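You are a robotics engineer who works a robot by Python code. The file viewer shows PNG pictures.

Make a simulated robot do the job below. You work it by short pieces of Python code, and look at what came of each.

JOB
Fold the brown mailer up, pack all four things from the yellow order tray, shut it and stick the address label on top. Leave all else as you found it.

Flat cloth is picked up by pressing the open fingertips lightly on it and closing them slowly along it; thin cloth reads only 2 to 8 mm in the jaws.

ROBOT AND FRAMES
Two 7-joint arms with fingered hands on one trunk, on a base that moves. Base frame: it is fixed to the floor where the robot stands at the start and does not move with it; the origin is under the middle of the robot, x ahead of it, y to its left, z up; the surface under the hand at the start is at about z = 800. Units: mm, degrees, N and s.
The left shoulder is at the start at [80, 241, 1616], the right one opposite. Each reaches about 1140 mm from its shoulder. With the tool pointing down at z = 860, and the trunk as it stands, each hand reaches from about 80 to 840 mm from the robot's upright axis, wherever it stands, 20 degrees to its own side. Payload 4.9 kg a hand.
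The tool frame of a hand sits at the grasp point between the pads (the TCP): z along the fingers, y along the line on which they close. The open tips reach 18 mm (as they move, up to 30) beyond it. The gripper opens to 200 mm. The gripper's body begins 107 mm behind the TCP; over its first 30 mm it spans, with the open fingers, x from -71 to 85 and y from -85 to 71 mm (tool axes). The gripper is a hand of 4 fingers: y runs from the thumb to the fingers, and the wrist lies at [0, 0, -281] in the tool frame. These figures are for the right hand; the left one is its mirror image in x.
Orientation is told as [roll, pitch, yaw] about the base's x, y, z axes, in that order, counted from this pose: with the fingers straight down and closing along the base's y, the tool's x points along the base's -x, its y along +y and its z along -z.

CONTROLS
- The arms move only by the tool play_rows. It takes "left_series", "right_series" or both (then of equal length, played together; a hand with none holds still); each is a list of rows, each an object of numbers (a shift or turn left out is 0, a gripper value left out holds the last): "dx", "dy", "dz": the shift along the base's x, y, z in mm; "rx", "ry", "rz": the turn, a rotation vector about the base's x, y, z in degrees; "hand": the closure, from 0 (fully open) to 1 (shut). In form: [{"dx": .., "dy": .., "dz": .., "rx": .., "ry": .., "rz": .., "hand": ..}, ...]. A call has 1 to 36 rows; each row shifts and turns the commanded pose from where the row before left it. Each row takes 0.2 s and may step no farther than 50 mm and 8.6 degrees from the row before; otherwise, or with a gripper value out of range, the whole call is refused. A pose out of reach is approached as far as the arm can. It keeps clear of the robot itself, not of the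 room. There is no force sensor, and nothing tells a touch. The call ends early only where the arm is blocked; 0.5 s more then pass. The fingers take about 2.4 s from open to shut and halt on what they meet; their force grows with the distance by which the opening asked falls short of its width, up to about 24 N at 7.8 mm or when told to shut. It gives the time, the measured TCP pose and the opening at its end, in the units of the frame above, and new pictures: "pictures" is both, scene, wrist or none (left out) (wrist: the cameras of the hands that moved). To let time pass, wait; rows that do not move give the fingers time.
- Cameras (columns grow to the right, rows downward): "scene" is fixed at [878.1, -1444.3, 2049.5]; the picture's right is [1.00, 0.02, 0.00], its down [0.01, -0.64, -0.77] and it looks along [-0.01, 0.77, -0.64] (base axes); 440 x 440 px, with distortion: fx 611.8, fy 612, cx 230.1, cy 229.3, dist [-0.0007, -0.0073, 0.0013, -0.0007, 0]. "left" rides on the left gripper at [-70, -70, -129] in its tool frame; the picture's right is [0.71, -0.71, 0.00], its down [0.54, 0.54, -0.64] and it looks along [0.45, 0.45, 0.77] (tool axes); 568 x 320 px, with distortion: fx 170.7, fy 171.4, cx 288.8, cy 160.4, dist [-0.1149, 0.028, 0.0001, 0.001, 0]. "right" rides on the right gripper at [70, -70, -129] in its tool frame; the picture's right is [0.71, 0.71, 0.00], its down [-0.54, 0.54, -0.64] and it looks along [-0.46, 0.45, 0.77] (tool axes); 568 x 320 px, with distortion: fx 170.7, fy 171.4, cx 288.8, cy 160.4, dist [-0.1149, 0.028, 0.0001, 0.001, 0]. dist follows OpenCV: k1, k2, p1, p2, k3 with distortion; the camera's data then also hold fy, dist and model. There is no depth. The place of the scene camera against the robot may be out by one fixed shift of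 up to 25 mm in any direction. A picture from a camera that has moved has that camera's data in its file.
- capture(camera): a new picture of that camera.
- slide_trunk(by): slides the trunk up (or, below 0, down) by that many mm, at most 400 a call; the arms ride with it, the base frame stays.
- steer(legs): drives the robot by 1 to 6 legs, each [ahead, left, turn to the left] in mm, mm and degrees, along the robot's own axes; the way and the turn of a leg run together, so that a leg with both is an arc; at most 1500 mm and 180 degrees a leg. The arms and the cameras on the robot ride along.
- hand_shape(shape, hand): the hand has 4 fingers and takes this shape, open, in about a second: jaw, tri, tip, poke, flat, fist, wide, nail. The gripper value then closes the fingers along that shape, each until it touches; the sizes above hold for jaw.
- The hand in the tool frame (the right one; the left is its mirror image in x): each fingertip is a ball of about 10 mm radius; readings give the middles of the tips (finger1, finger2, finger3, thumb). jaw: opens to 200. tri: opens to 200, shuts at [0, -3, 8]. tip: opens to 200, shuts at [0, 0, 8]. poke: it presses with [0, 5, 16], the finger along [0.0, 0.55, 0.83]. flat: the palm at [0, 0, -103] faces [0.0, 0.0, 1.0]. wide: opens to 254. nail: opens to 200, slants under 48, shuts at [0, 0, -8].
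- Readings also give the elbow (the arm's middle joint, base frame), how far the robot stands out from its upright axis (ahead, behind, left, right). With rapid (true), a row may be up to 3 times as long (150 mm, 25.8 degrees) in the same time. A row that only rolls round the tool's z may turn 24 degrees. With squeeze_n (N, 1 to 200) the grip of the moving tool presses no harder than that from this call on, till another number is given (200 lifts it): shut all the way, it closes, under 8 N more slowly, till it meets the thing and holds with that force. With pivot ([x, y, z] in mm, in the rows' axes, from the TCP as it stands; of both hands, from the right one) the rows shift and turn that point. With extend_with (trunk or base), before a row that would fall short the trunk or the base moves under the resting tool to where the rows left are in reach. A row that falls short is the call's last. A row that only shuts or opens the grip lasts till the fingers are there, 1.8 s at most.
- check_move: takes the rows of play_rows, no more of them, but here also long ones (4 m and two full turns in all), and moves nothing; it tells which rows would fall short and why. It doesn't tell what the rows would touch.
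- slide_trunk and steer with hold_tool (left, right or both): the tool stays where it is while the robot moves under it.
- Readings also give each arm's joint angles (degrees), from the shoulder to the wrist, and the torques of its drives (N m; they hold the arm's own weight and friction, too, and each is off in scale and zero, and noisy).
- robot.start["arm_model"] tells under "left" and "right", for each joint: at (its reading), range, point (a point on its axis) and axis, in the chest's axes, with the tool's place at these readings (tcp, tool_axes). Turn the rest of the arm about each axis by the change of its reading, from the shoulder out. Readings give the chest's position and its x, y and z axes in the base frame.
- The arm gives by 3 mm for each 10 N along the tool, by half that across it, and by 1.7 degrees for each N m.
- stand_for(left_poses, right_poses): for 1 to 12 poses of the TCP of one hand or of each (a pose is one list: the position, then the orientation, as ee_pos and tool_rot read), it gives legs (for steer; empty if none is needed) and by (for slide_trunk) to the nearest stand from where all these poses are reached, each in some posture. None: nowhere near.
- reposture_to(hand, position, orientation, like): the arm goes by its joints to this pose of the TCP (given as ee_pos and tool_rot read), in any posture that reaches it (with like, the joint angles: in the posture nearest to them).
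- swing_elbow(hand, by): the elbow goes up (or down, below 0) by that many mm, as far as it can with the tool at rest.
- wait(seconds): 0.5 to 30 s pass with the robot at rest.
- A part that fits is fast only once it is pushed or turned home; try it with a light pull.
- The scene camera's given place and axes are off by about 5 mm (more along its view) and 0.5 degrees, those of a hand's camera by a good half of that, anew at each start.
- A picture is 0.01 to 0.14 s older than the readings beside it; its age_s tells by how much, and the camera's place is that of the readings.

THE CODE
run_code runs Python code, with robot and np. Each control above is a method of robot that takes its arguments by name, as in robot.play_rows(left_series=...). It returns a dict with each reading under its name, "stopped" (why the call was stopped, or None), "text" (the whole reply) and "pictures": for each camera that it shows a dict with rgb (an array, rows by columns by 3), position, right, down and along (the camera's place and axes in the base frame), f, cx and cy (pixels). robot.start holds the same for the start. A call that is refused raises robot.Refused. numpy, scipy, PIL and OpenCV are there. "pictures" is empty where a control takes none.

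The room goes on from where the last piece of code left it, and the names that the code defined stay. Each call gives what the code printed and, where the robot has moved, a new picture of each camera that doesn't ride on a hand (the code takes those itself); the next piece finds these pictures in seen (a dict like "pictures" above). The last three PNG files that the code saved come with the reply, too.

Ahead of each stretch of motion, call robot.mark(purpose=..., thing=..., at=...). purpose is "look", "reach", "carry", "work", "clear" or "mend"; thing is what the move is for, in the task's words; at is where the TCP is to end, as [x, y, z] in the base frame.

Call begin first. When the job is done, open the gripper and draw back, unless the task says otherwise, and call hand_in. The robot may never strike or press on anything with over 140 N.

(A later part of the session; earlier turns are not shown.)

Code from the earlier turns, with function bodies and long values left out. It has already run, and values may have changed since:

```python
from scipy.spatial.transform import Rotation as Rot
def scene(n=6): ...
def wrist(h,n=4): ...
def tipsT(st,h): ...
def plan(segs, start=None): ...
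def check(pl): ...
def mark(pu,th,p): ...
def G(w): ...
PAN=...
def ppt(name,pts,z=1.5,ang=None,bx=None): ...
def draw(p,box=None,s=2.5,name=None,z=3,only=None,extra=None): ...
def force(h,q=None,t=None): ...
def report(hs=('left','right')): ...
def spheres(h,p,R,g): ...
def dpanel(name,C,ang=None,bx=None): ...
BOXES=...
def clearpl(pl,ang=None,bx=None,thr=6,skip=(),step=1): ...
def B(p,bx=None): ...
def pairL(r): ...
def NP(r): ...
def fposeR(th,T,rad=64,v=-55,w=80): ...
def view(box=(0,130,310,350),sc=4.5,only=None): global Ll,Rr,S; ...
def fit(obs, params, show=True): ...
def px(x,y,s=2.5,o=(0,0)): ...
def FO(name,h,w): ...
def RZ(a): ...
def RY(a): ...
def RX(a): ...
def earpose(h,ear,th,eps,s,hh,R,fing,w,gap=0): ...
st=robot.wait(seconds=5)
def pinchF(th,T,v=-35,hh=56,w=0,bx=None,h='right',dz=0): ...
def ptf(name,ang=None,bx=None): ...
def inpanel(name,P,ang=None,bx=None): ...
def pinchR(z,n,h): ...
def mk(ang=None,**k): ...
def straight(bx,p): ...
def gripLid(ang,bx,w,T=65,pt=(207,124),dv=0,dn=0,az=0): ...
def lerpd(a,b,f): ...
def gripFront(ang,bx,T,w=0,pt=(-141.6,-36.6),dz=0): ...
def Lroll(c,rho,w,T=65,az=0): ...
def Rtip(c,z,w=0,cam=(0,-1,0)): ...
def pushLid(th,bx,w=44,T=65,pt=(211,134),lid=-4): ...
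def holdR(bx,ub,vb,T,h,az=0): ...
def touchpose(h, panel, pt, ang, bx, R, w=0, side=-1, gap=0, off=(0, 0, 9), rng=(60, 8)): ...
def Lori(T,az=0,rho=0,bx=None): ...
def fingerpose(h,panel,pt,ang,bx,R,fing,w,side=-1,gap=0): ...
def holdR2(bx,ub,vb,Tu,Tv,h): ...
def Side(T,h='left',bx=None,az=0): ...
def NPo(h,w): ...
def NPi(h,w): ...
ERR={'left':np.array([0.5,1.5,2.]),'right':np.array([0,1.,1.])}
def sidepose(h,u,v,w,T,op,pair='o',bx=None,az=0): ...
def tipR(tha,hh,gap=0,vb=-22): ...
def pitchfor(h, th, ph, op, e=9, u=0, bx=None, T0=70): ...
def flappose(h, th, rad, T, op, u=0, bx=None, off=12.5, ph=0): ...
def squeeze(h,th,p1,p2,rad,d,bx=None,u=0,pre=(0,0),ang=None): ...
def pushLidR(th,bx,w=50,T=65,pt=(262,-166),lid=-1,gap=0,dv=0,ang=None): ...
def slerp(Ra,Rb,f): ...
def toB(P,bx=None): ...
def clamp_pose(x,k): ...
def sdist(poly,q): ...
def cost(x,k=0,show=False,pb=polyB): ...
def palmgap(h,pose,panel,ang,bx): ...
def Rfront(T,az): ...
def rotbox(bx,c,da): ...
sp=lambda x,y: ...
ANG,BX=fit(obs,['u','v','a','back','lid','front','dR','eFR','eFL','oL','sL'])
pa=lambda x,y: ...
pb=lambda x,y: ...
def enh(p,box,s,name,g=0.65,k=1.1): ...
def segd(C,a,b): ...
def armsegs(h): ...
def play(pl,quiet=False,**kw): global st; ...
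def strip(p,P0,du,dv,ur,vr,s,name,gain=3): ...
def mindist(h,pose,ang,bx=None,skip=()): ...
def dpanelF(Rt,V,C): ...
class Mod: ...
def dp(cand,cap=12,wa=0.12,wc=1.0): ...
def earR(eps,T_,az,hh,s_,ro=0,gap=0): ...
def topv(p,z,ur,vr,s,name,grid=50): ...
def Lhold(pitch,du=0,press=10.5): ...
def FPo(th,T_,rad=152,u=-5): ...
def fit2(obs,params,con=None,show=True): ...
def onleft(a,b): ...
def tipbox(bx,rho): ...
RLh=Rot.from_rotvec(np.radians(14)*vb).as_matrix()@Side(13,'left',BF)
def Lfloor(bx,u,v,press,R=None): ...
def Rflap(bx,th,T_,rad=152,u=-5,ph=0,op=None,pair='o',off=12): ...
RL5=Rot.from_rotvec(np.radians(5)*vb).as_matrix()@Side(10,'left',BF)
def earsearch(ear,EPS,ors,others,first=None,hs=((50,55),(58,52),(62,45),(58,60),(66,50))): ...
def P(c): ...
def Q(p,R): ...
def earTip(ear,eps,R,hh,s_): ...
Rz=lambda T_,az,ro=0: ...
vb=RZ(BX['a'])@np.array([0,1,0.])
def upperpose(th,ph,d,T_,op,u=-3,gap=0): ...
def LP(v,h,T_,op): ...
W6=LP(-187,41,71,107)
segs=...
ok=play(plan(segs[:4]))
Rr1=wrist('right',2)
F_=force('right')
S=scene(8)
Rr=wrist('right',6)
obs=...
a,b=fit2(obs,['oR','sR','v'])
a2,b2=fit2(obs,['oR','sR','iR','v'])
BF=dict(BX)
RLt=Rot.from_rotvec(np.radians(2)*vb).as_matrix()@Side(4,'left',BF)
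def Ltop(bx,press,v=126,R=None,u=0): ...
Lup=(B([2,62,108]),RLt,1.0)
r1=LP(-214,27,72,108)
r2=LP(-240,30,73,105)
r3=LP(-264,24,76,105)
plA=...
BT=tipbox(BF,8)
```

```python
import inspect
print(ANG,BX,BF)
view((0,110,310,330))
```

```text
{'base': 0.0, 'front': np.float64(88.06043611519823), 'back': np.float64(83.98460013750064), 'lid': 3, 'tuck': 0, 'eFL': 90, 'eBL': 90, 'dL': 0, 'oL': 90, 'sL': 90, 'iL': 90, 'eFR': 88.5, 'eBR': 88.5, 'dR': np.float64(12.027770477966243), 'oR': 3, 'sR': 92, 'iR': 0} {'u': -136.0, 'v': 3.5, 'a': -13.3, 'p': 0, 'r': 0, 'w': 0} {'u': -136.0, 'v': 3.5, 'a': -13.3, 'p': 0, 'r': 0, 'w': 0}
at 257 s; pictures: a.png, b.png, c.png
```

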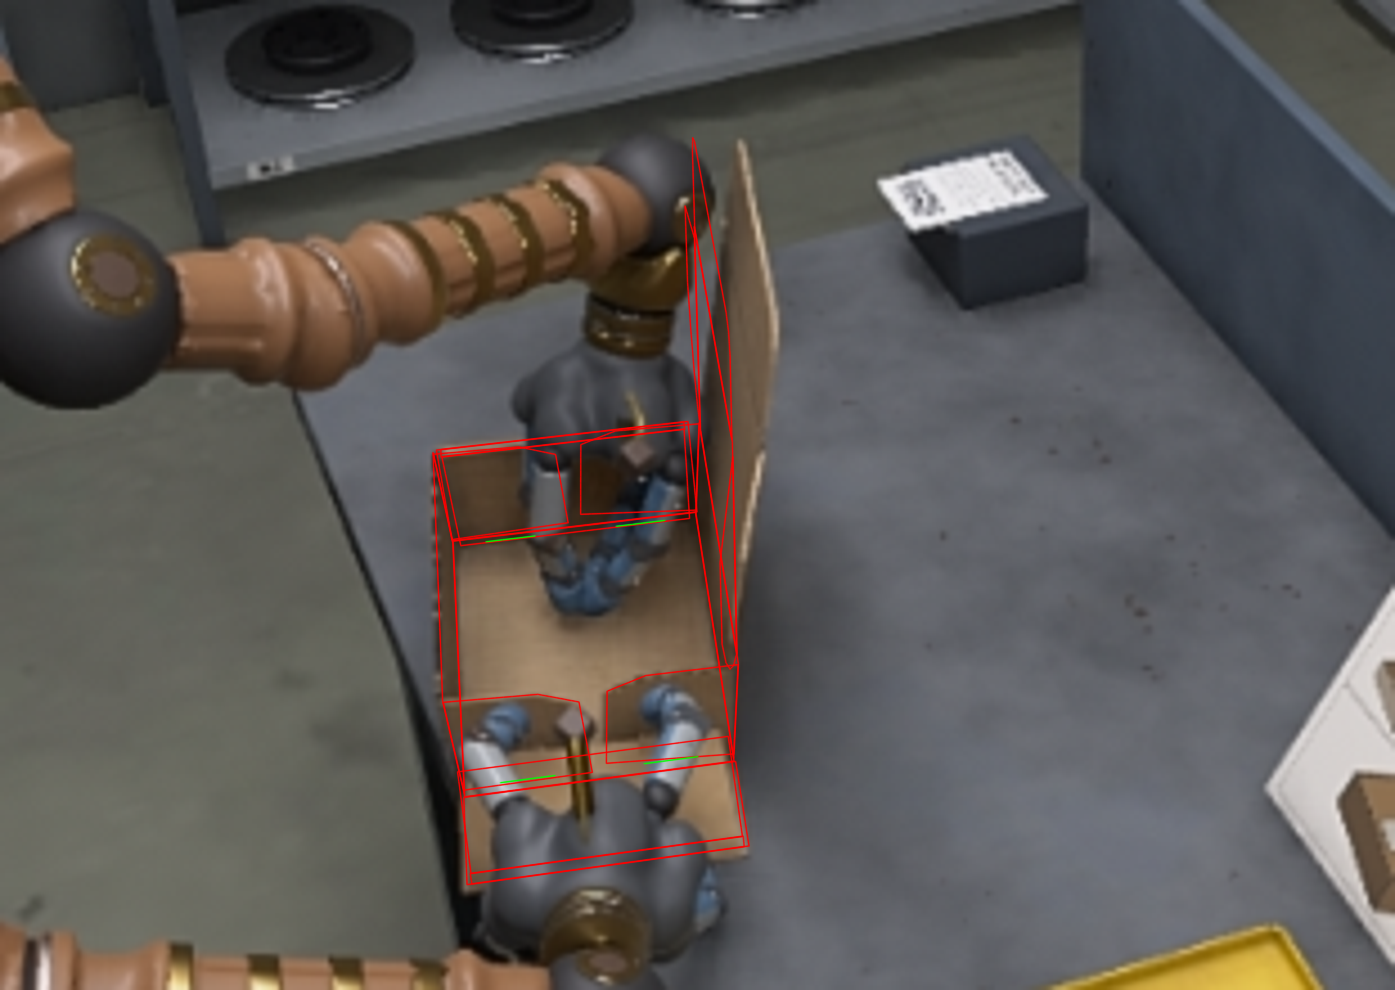

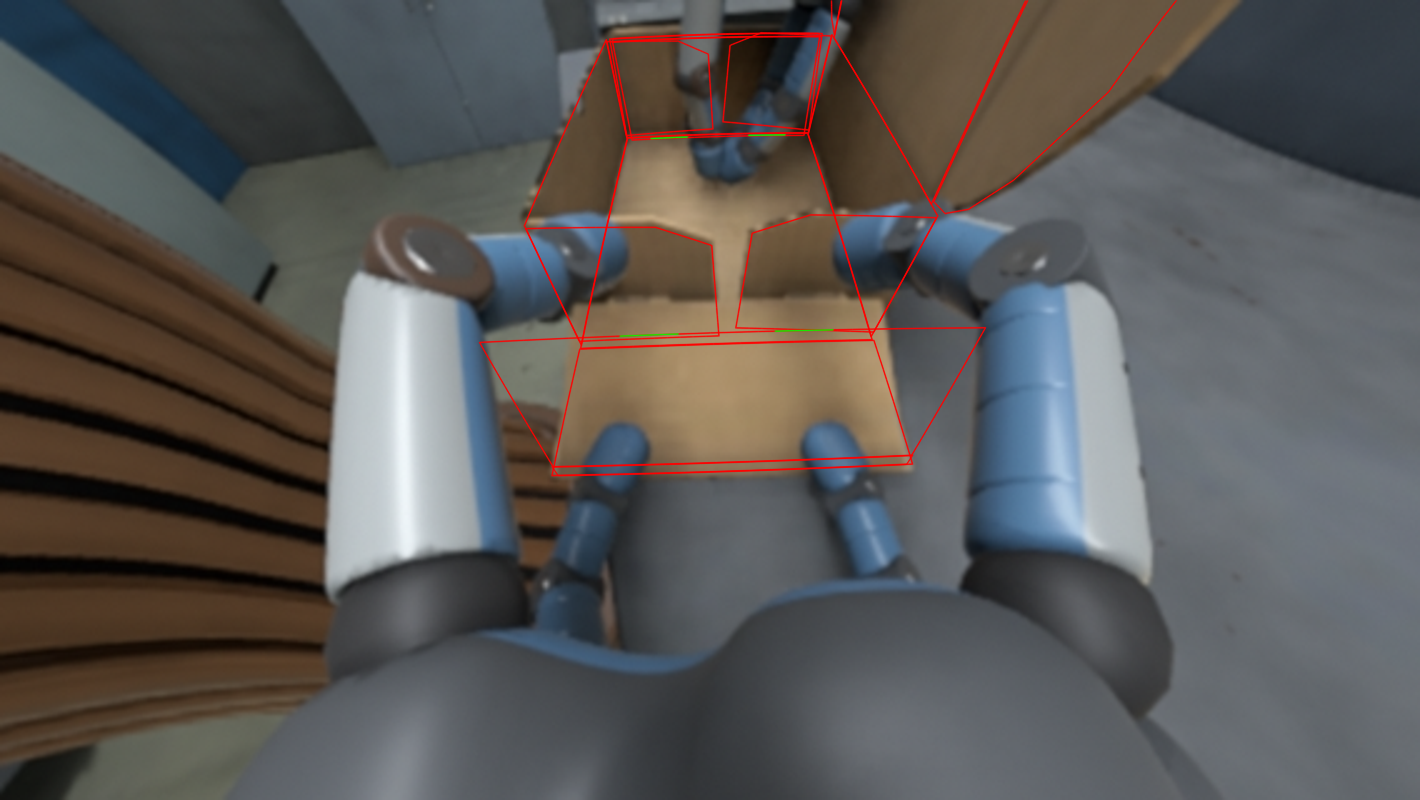

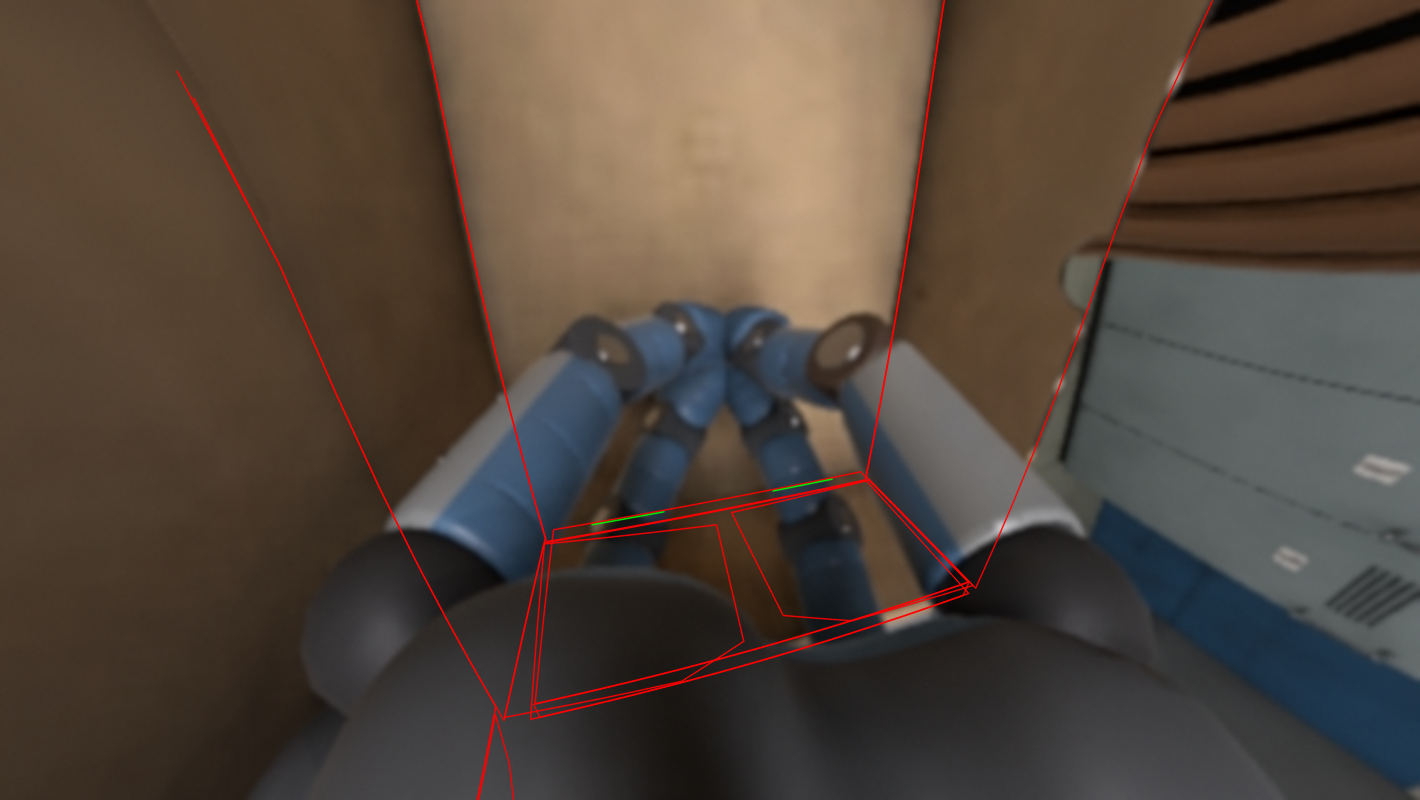

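```python
for i in range(len(plA['left'])):
    l=plA['left'][i]; r=plA['right'][i]
    print(i,np.round(toB(l[0]),1),round(l[2],2),np.round(toB(r[0]),1),round(r[2],2))
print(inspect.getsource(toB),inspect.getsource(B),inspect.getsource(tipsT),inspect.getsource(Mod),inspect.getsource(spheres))
print(PAN)
report()
```

```text
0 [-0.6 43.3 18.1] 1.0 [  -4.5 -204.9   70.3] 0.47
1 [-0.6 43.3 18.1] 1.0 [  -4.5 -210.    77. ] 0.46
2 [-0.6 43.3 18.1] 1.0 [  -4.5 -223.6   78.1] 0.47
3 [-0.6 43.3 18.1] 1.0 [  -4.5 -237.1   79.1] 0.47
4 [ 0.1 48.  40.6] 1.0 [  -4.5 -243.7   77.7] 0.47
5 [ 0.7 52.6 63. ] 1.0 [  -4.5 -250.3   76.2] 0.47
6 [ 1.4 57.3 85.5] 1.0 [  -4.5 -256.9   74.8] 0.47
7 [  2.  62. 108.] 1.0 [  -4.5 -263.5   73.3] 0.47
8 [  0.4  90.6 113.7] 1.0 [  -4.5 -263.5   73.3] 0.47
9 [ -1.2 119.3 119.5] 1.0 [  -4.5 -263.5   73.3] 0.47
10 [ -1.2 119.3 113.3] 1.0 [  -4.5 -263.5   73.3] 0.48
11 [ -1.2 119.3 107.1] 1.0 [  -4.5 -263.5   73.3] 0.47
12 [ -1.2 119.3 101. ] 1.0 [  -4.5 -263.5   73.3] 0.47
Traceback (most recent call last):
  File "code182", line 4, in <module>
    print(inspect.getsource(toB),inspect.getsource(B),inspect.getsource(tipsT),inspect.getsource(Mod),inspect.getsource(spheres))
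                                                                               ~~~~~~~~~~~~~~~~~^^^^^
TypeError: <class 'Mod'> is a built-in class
at 257 s; pictures: none, as the robot has not moved
```

```python
mark('mend','right side wall of the brown mailer',plA['right'][-1][0])
play(plA)
view((0,110,310,330))
```

```text
left pos [-110.3  119.7  106.5] err [-0.5 -0.1  5.5] rot [ 0.7 -0.6 -0.3] w 0.0 F [  3.9  -1.6 -23.3] 
   q [93.5, -43.9, -69.1, 113.2, -39.4, -96.7, -2.4] tips [[-8.7, -0.9, 8.9], [-0.3, 9.2, 9.1], [9.0, 0.3, 9.2], [1.0, -9.4, 8.8]]
right pos [-199.4 -250.6   69.1] err [ 1.6  1.3 -4.2] rot [-0.2 -0.1 -1.7] w 104.3 F [-0.4  2.5 -0.3] 
   q [-32.3, -22.6, 49.6, 86.4, 92.5, -90.8, 26.1] tips [[62.6, -0.1, 8.0], [-0.1, 61.4, 8.1], [-62.4, 0.2, 7.6], [-0.3, -61.9, 7.6]]
at 260 s; pictures: scene, a.png, b.png, c.png
```

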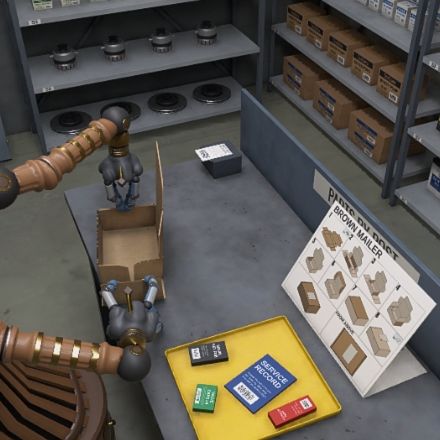

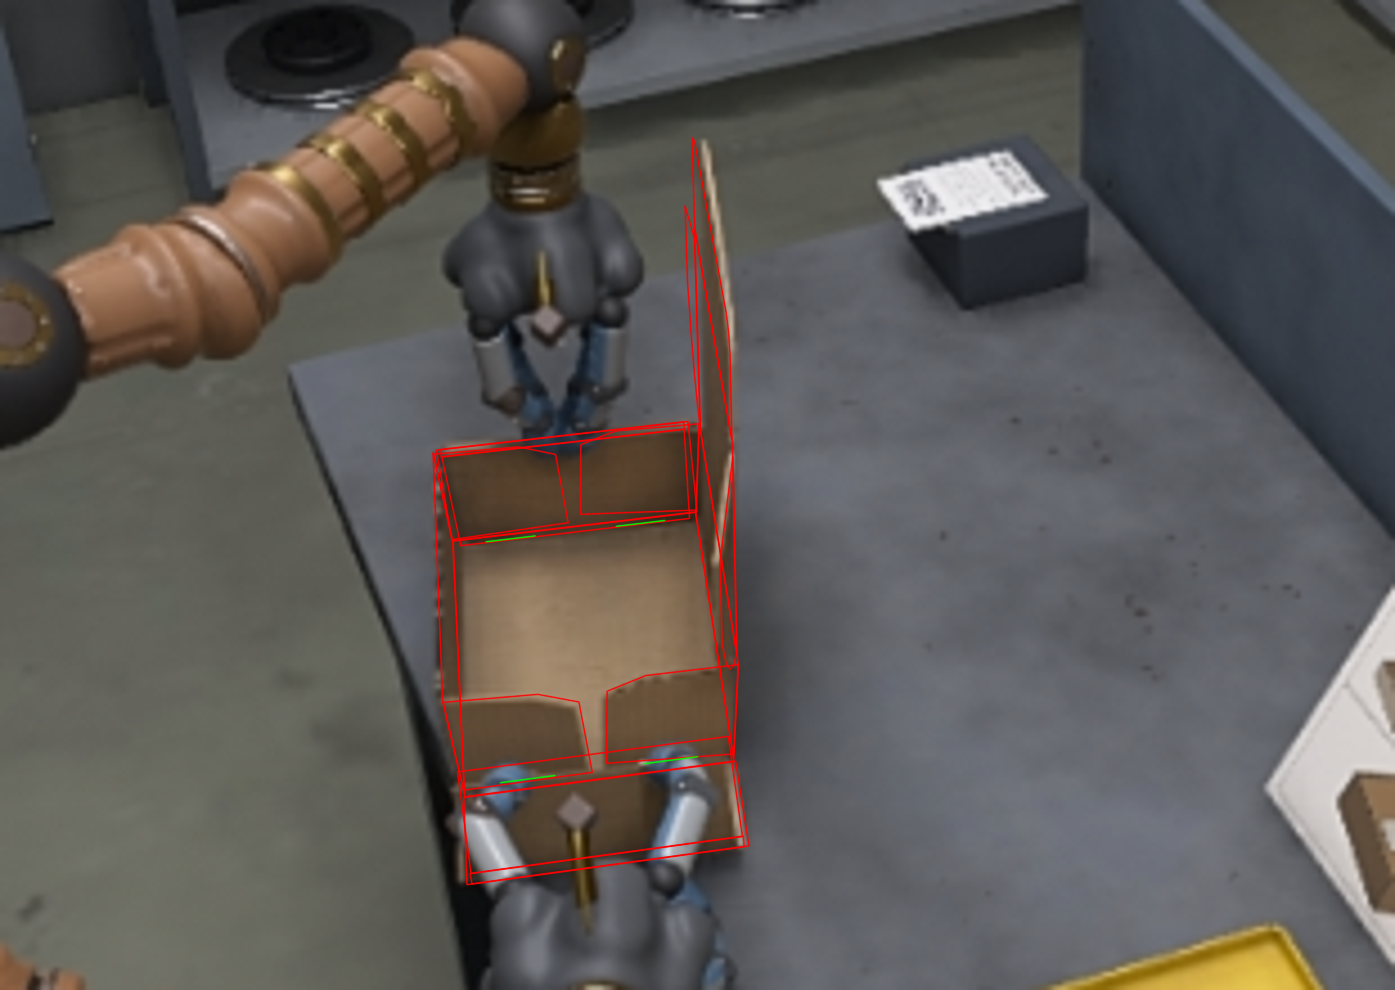

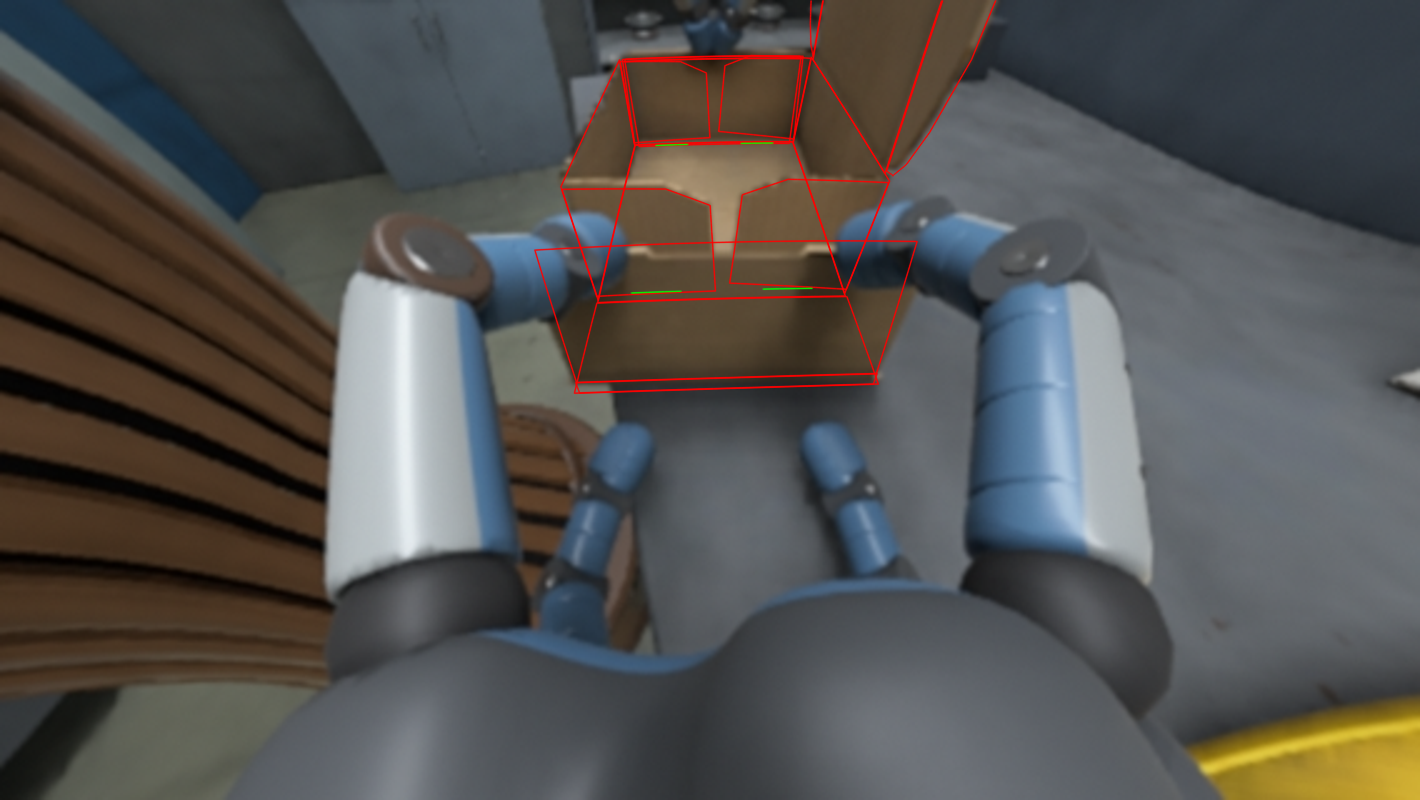

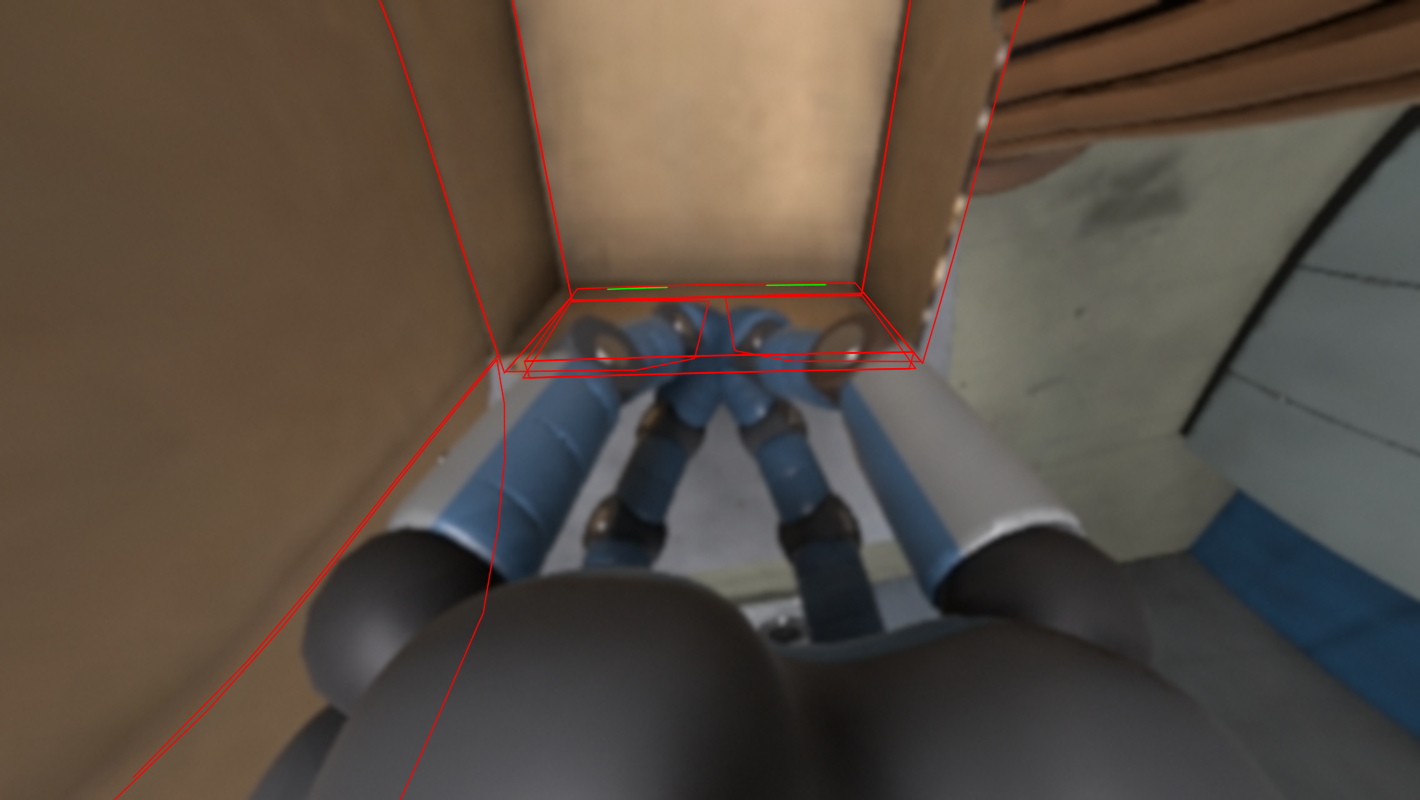

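```python
ANG.update(oR=4,sR=86,iR=0,lid=1)
b8=tipbox(BF,8)
for rho in (0,4,8):
    b=tipbox(BF,rho); t=Ltop(b,8.5); print(rho,np.round(t[0],1),mindist('left',t,ANG,b,skip=('sL','iL','oL','eFL','eBL')))
    print('  outer edge',np.round(toB(ppt('oR',[(0,-212)],0,ANG,b)[0],BF),1),'inner top',np.round(toB(ppt('iR',[(0,-298)],0,ANG,b)[0],BF),1))
for v in (-264,-230,-210,-200,-190):
  for T_ in (76,80):
    p=LP(v,22,T_,105); print(v,T_,mindist('right',p,ANG,b8,skip=('iR','sR')),mindist('right',p,ANG,b8,skip=[k for k in list(PAN)+list(BOXES) if k!='iR']),mindist('right',p,ANG,b8,skip=[k for k in list(PAN)+list(BOXES) if k!='oR']))
print(ERR)
```

```text
0 [-109.7  119.8  101. ] (31.7, 'body', 'dL')
  outer edge [  -0.  -211.9    5.7] inner top [   0.  -213.8   92.7]
4 [-108.3  125.8  101.2] (31.7, 'body', 'lid')
  outer edge [  -0.  -210.7   29.7] inner top [  -0.  -206.5  116.6]
8 [-106.9  131.7  101. ] (31.6, 'body', 'lid')
  outer edge [   0.  -207.8   53.5] inner top [  -0.  -197.5  140. ]
-264 76 (12.0, 'f20', 'table') (32.8, 'f1tip', 'iR') (53.7, 'f3tip', 'oR')
-264 80 (7.7, 'f20', 'table') (38.9, 'f1tip', 'iR') (53.7, 'f3tip', 'oR')
-230 76 (12.0, 'f20', 'table') (-0.9, 'f1tip', 'iR') (25.9, 'f3tip', 'oR')
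-230 80 (7.7, 'f20', 'table') (5.3, 'f1tip', 'iR') (25.9, 'f2tip', 'oR')
-210 76 (12.0, 'f20', 'table') (-10.2, 'f12', 'iR') (17.0, 'f3tip', 'oR')
-210 80 (7.7, 'f20', 'table') (-9.3, 'thtip', 'iR') (17.0, 'f2tip', 'oR')
-200 76 (12.0, 'f20', 'table') (-9.2, 'f11', 'iR') (14.9, 'f3tip', 'oR')
-200 80 (7.7, 'f20', 'table') (-9.8, 'f12', 'iR') (14.9, 'f2tip', 'oR')
-190 76 (12.0, 'f20', 'table') (-10.5, 'f11', 'iR') (12.8, 'f3tip', 'oR')
-190 80 (7.7, 'f20', 'table') (-10.5, 'f11', 'iR') (12.8, 'f2tip', 'oR')
{'left': array([0.5, 1.5, 2. ]), 'right': array([-2. , -2. ,  4.5])}
at 260 s; pictures: none, as the robot has not moved
```

```python
segs=[dict(left=Ltop(tipbox(BF,r),8.0),right=LP(v,23,78,105)) for r,v in ((2,-258),(4,-252),(6,-246),(8,-240))]
pl=plan(segs); check(pl)
mark('work','right side wall of the brown mailer',pl['right'][-1][0])
play(pl)
BX=dict(b8)
view((0,110,310,330))
```

```text
left 4 rows: every row is in reach
left fingertips at the last pose, as now bent (base frame): [[556.0, 66.0, 890.0], [554.0, 79.0, 889.0], [541.0, 76.0, 890.0], [543.0, 63.0, 890.0]]
right 4 rows: every row is in reach
right fingertips at the last pose, as now bent (base frame): [[659.0, -267.0, 910.0], [660.0, -285.0, 825.0], [574.0, -299.0, 824.0], [571.0, -281.0, 910.0]]
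left pos [-106.5  131.5  105.4] err [ 0.4 -0.2  3.9] rot [ 0.6 -0.6 -0.3] w 0.0 F [  2.   -0.4 -20.4] 
   q [94.8, -43.1, -69.5, 113.3, -38.8, -97.5, -3.3] tips [[-9.0, -1.8, 9.1], [0.0, 8.8, 6.8], [9.0, 0.3, 9.2], [1.0, -9.4, 8.8]]
right pos [-193.8 -228.5   66.9] err [ 2.1  1.6 -5.5] rot [-0.   0.3 -1.8] w 104.3 F [-0.4  1.5  0.3] 
   q [-32.5, -22.3, 47.1, 85.5, 94.5, -89.0, 25.6] tips [[62.6, -0.1, 8.0], [-0.1, 61.4, 8.1], [-62.4, 0.2, 7.6], [-0.3, -61.9, 7.6]]
at 261 s; pictures: scene, a.png, b.png, c.png
```

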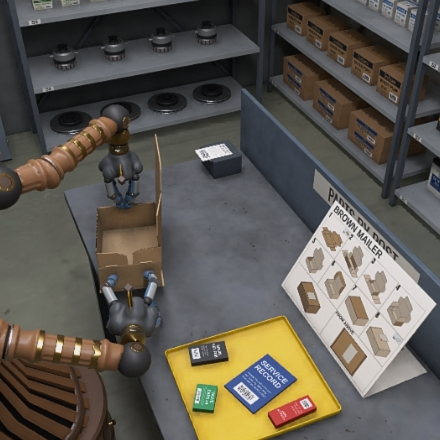

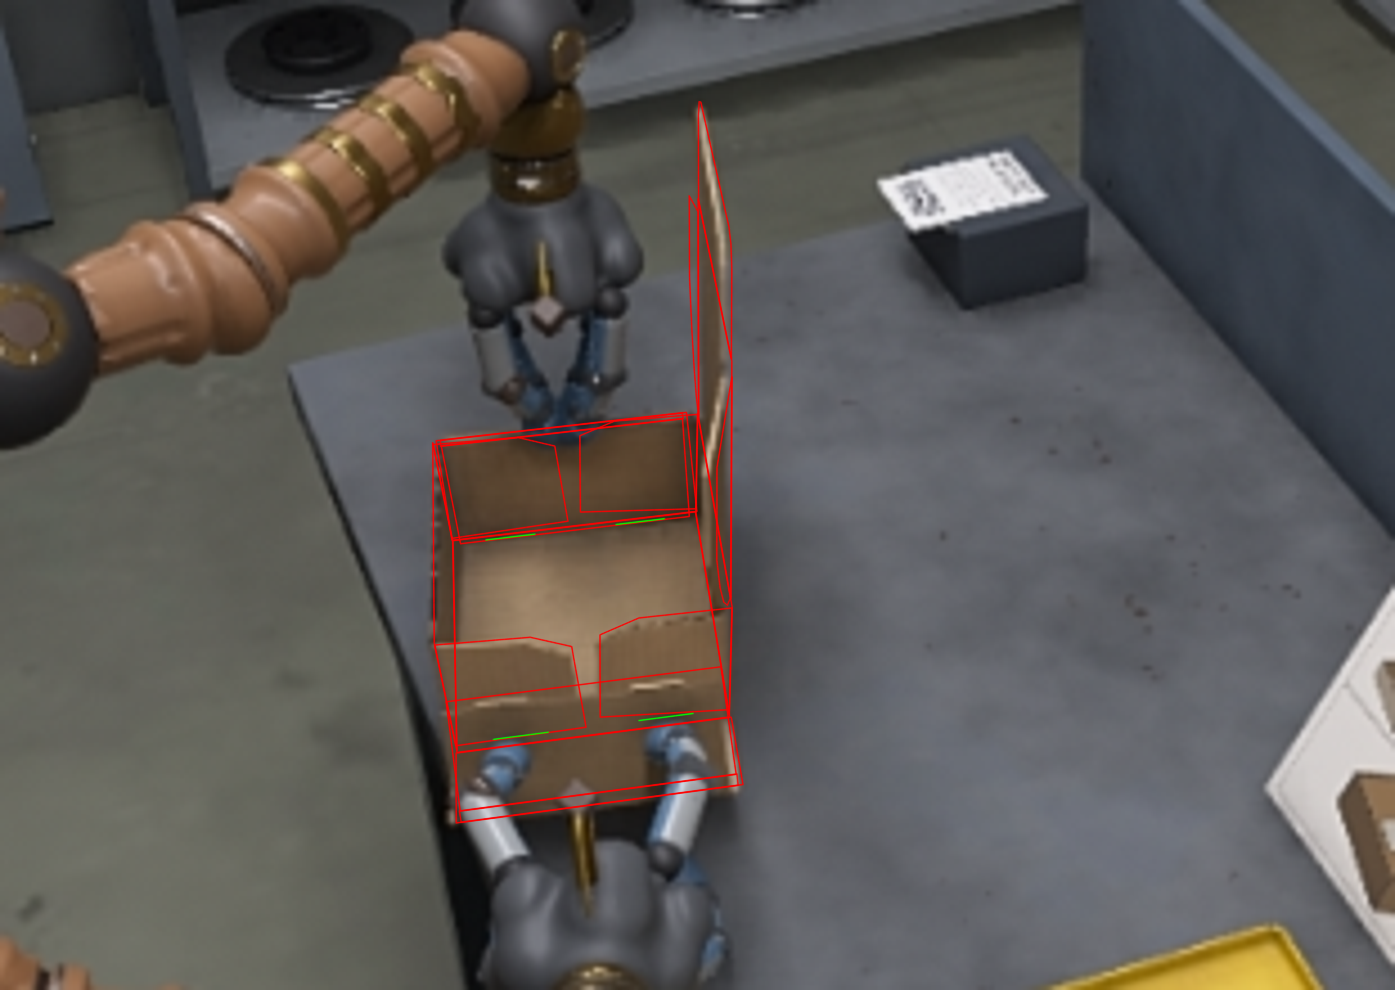

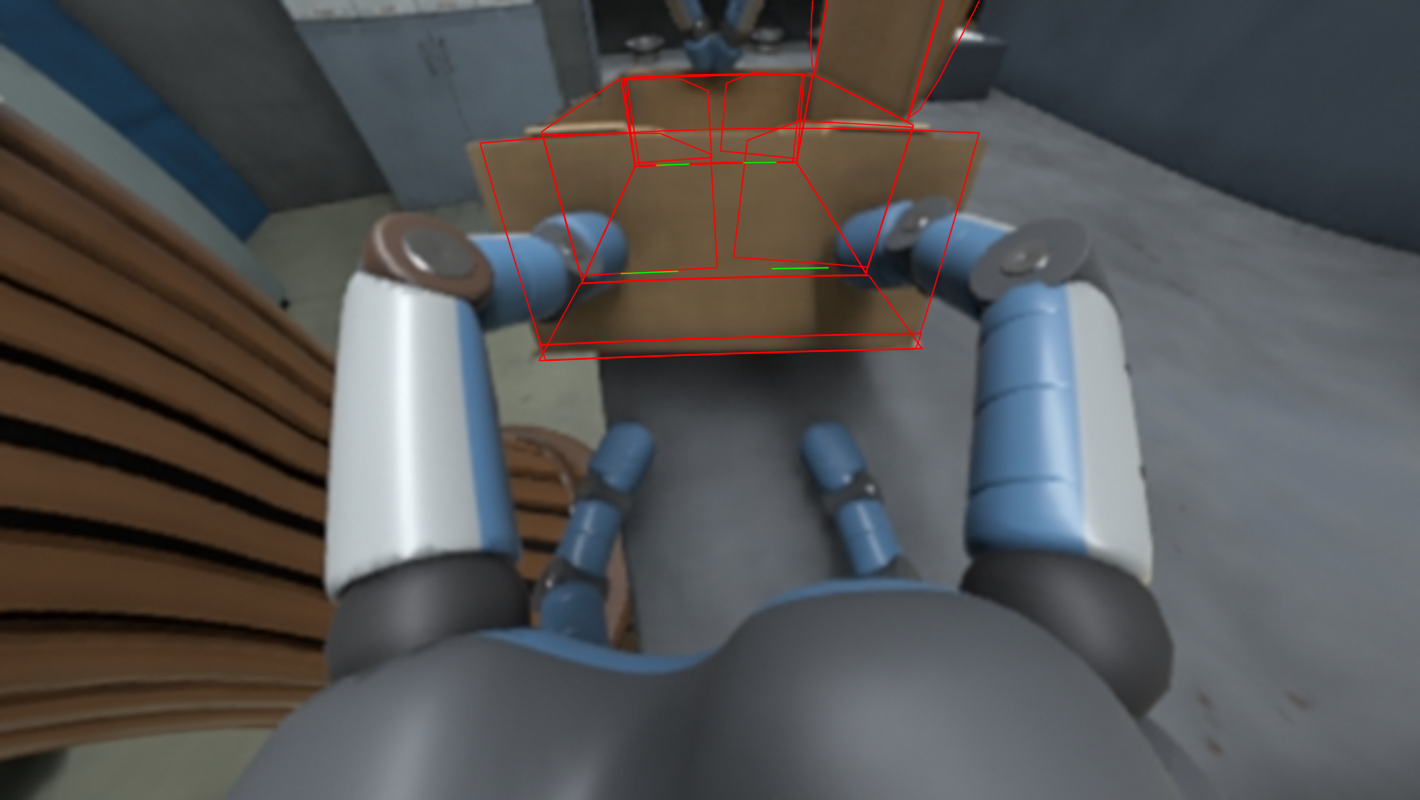

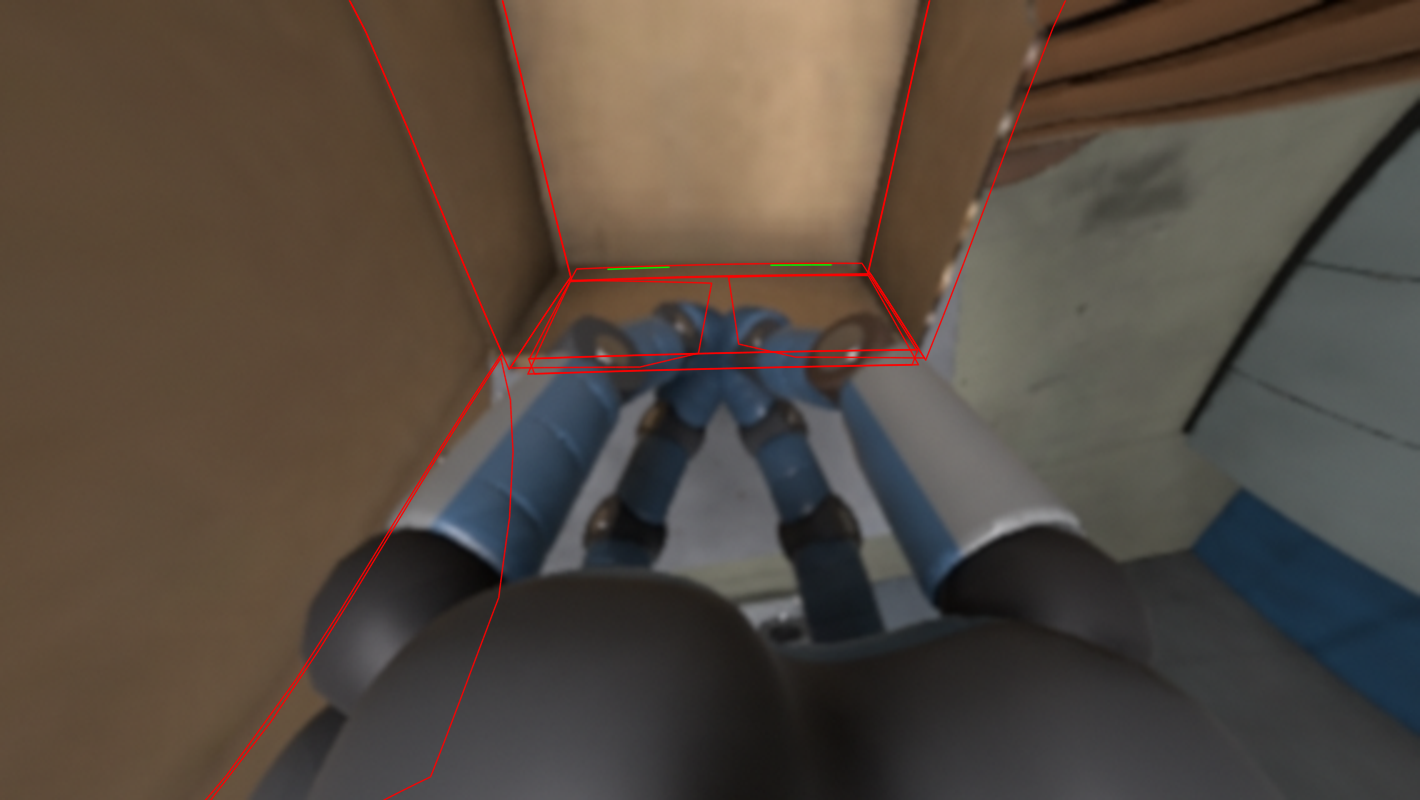

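```python
BX=dict(BF)
allk=list(PAN)+list(BOXES)
def only(h,p,ang,b,k): return mindist(h,p,ang,b,skip=[x for x in allk if x not in k])
print(PAN['iR'],PAN['oR'],PAN['sR'])
for op in (160,175,190,200):
  for T_ in (76,82,88):
    out=[]
    for rho in (8,6.5,5):
        b=tipbox(BF,rho)
        m=min(only('right',LP(v,20,T_,op),ANG,b,['iR'])[0] for v in (-230,-220,-210,-200,-190))
        out.append(m)
    p=LP(-190,20,T_,op)
    print(op,T_,out,only('right',p,ANG,b8,['table','tray','black','green']),only('right',p,ANG,tipbox(BF,6.5),['oR']),only('right',p,ANG,b8,['dR','lid','tuck','eFR','eBR']))
```

```text
('sR', (0, -221), (-1, 0), [(-83.5, -221), (-81, -301), (81, -301), (83.5, -221)]) ('base', (0, -131), (-1, 0), [(-87, -131), (-87, -212.5), (87, -212.5), (87, -131)]) ('oR', (0, -212.5), (-1, 0), [(-84, -212.5), (-84, -221), (84, -221), (84, -212.5)])
160 76 [-4.4, 3.3, 6.4] (14.0, 'f2tip', 'table') (5.8, 'f22', 'oR') (21.6, 'f1tip', 'dR')
160 82 [-2.6, 6.3, 8.8] (14.0, 'f2tip', 'table') (6.3, 'f3tip', 'oR') (27.4, 'f1tip', 'dR')
160 88 [-1.7, 7.1, 10.5] (13.7, 'f20', 'table') (6.3, 'f3tip', 'oR') (35.5, 'f1tip', 'dR')
175 76 [5.0, 13.6, 4.8] (14.0, 'f2tip', 'table') (4.3, 'f31', 'oR') (12.9, 'f1tip', 'dR')
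175 82 [8.0, 16.3, 7.3] (14.0, 'f2tip', 'table') (6.3, 'f3tip', 'oR') (18.7, 'f1tip', 'dR')
175 88 [8.9, 17.6, 9.4] (14.0, 'f2tip', 'table') (6.3, 'f3tip', 'oR') (28.8, 'f1tip', 'dR')
190 76 [15.2, 12.2, 3.2] (14.0, 'f2tip', 'table') (2.8, 'f21', 'oR') (5.1, 'f1tip', 'dR')
190 82 [18.5, 14.7, 5.7] (14.0, 'f2tip', 'table') (5.3, 'f31', 'oR') (11.1, 'f1tip', 'dR')
190 88 [19.0, 17.2, 8.2] (14.0, 'f2tip', 'table') (6.3, 'f3tip', 'oR') (22.5, 'f1tip', 'dR')
200 76 [19.6, 11.1, 2.2] (14.0, 'f2tip', 'table') (1.8, 'f21', 'oR') (1.5, 'f1tip', 'dR')
200 82 [22.7, 13.7, 4.7] (14.0, 'f2tip', 'table') (4.3, 'f31', 'oR') (6.1, 'f1tip', 'dR')
200 88 [25.2, 16.2, 7.2] (14.0, 'f2tip', 'table') (6.3, 'f3tip', 'oR') (18.4, 'f1tip', 'dR')
at 261 s; pictures: none, as the robot has not moved
```

```python
print(PAN['dR'],PAN['lid'],PAN['back'])
edge=[(83.5-2.5*t,-221-80*t) for t in np.linspace(0,1,17)]+[(84,-212.5),(87,-212.5),(87,-190)]
for lid in (1,-4,-8):
    out=[]
    for th in (27,40,55,70,80,90):
        A=mk(ANG,oR=th,sR=88,iR=0,lid=lid)
        P=np.vstack([ppt('iR',edge[:17],1.5,A,BF),ppt('oR',edge[17:],1.5,A,BF)])
        out.append((th,round(float(dpanel('dR',P,A,BF).min()),1),round(float(dpanel('lid',P,A,BF).min()),1)))
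    print(lid,out)
for nm_,R_ in (('RLt',RLt),('RL5',RL5),('RLh',RLh)):
    print(nm_,np.round(RZ(-BF['a'])@R_[:,2],3))
    for lid in (1,-4):
        print('  ',lid,only('left',Lfloor(BF,4,50,9,R_),mk(ANG,lid=lid),BF,['lid','back','dL','tuck']),only('left',Lfloor(BF,4,50,9,R_),ANG,BF,['sL','iL','front']))
```

```text
('lid', (0, -120), (-1, 0), [(170, -120), (176, -139), (190, -158), (212, -177), (242, -194), (305, -194), (326, -120)]) ('back', (168, 0), (0, -1), [(168, -119), (336, -119), (336, 119), (168, 119)]) ('base', (86, 0), (0, -1), [(86, -128), (168, -128), (168, 128), (86, 128)])
1 [(27, 5.3, 49.6), (40, 5.8, 25.4), (55, 6.9, 14.2), (70, 8.1, 11.7), (80, 9.1, 10.7), (90, 7.3, 9.9)]
-4 [(27, 8.3, 50.6), (40, 7.7, 27.6), (55, 8.0, 16.5), (70, 8.8, 12.6), (80, 9.5, 10.9), (90, 7.8, 9.9)]
-8 [(27, 10.7, 51.4), (40, 9.2, 29.4), (55, 8.9, 18.0), (70, 9.3, 13.2), (80, 9.9, 11.1), (90, 8.2, 9.9)]
RLt [-0.  -0.1 -1. ]
   1 (25.8, 'body', 'lid') (17.6, 'f20', 'iL')
   -4 (30.9, 'body', 'lid') (17.6, 'f20', 'iL')
RL5 [-0.1 -0.2 -1. ]
   1 (18.3, 'body', 'lid') (10.0, 'f20', 'iL')
   -4 (23.1, 'body', 'lid') (10.0, 'f20', 'iL')
RLh [-0.2 -0.2 -0.9]
   1 (-3.4, 'body', 'lid') (4.5, 'f20', 'iL')
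   -4 (0.9, 'body', 'lid') (4.5, 'f20', 'iL')
at 261 s; pictures: none, as the robot has not moved
```

```python
segs=[dict(right=LP(-232,21,84,178)),
      dict(right=LP(-188,20,84,178),v=15),
      dict(left=Ltop(tipbox(BF,6.5),7.5)),
      dict(left=Ltop(tipbox(BF,5),6.5))]
pl=plan(segs); check(pl)
for i in range(len(pl['right'])):
    print(i,only('right',pl['right'][i],ANG,b8,['iR']),only('right',pl['right'][i],ANG,b8,['oR','sR']),only('right',pl['right'][i],ANG,b8,['table','dR']))
```

```text
left 10 rows: every row is in reach
left fingertips at the last pose, as now bent (base frame): [[557.0, 61.0, 892.0], [555.0, 75.0, 892.0], [542.0, 72.0, 891.0], [544.0, 59.0, 892.0]]
right 10 rows: every row is in reach
right fingertips at the last pose, as now bent (base frame): [[650.0, -222.0, 934.0], [650.0, -231.0, 847.0], [564.0, -245.0, 847.0], [563.0, -236.0, 934.0]]
0 (12.3, 'thtip', 'iR') (31.9, 'f3tip', 'oR') (12.7, 'f20', 'table')
1 (12.7, 'f1tip', 'iR') (31.1, 'f3tip', 'oR') (15.7, 'f20', 'table')
2 (13.3, 'f1tip', 'iR') (30.1, 'f3tip', 'oR') (15.8, 'f2tip', 'table')
3 (15.4, 'f1tip', 'iR') (29.1, 'f2tip', 'oR') (15.4, 'f2tip', 'table')
4 (21.0, 'f1tip', 'iR') (28.0, 'f2tip', 'oR') (15.0, 'f2tip', 'table')
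5 (12.4, 'thtip', 'iR') (20.3, 'f2tip', 'oR') (14.7, 'f2tip', 'table')
6 (11.1, 'th2', 'iR') (17.1, 'f2tip', 'oR') (14.3, 'f2tip', 'table')
7 (11.7, 'f12', 'iR') (14.4, 'f2tip', 'oR') (14.0, 'f3tip', 'table')
8 (11.7, 'f12', 'iR') (14.4, 'f2tip', 'oR') (14.0, 'f3tip', 'table')
9 (11.7, 'f12', 'iR') (14.4, 'f2tip', 'oR') (14.0, 'f3tip', 'table')
at 261 s; pictures: scene
```

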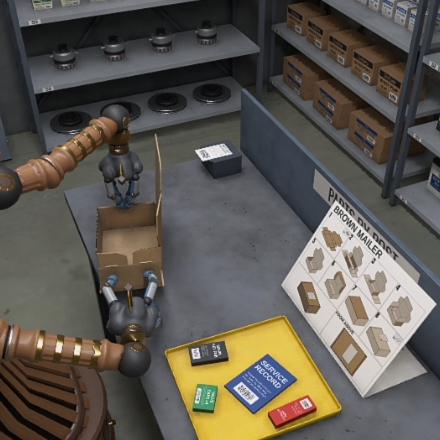

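```python
segs=[dict(right=LP(-234,21,84,178),n=6),
      dict(right=LP(-188,20,84,178),v=15),
      dict(left=Ltop(tipbox(BF,6.5),7.5)),
      dict(left=Ltop(tipbox(BF,5.2),6.5))]
pl=plan(segs)
mark('reach','right side wall of the brown mailer',pl['right'][-1][0])
play(pl)
BX=tipbox(BF,5.2)
view((0,110,310,330))
BX=dict(BF)
```

```text
left pos [-105.9  127.2  106.3] err [ 2.  -0.3  3.1] rot [ 0.5 -0.6 -0.3] w 0.0 F [  1.7   0.4 -18. ] 
   q [94.3, -43.3, -69.4, 113.4, -38.9, -97.4, -3.0] tips [[-9.0, -1.8, 9.1], [0.7, 8.7, 9.3], [9.0, 0.3, 9.2], [1.0, -9.4, 8.8]]
right pos [-182.2 -179.4   91.7] err [ 2.1  2.  -3.3] rot [-0.2  0.5 -2. ] w 178.5 F [-0.1  1.4  0.4] 
   q [-29.7, -21.6, 40.2, 86.8, 99.0, -86.4, 26.3] tips [[98.2, -0.1, 9.0], [0.3, 97.8, 9.2], [-97.7, -0.6, 9.0], [-0.2, -98.5, 8.1]]
at 264 s; pictures: scene, a.png, b.png, c.png
```

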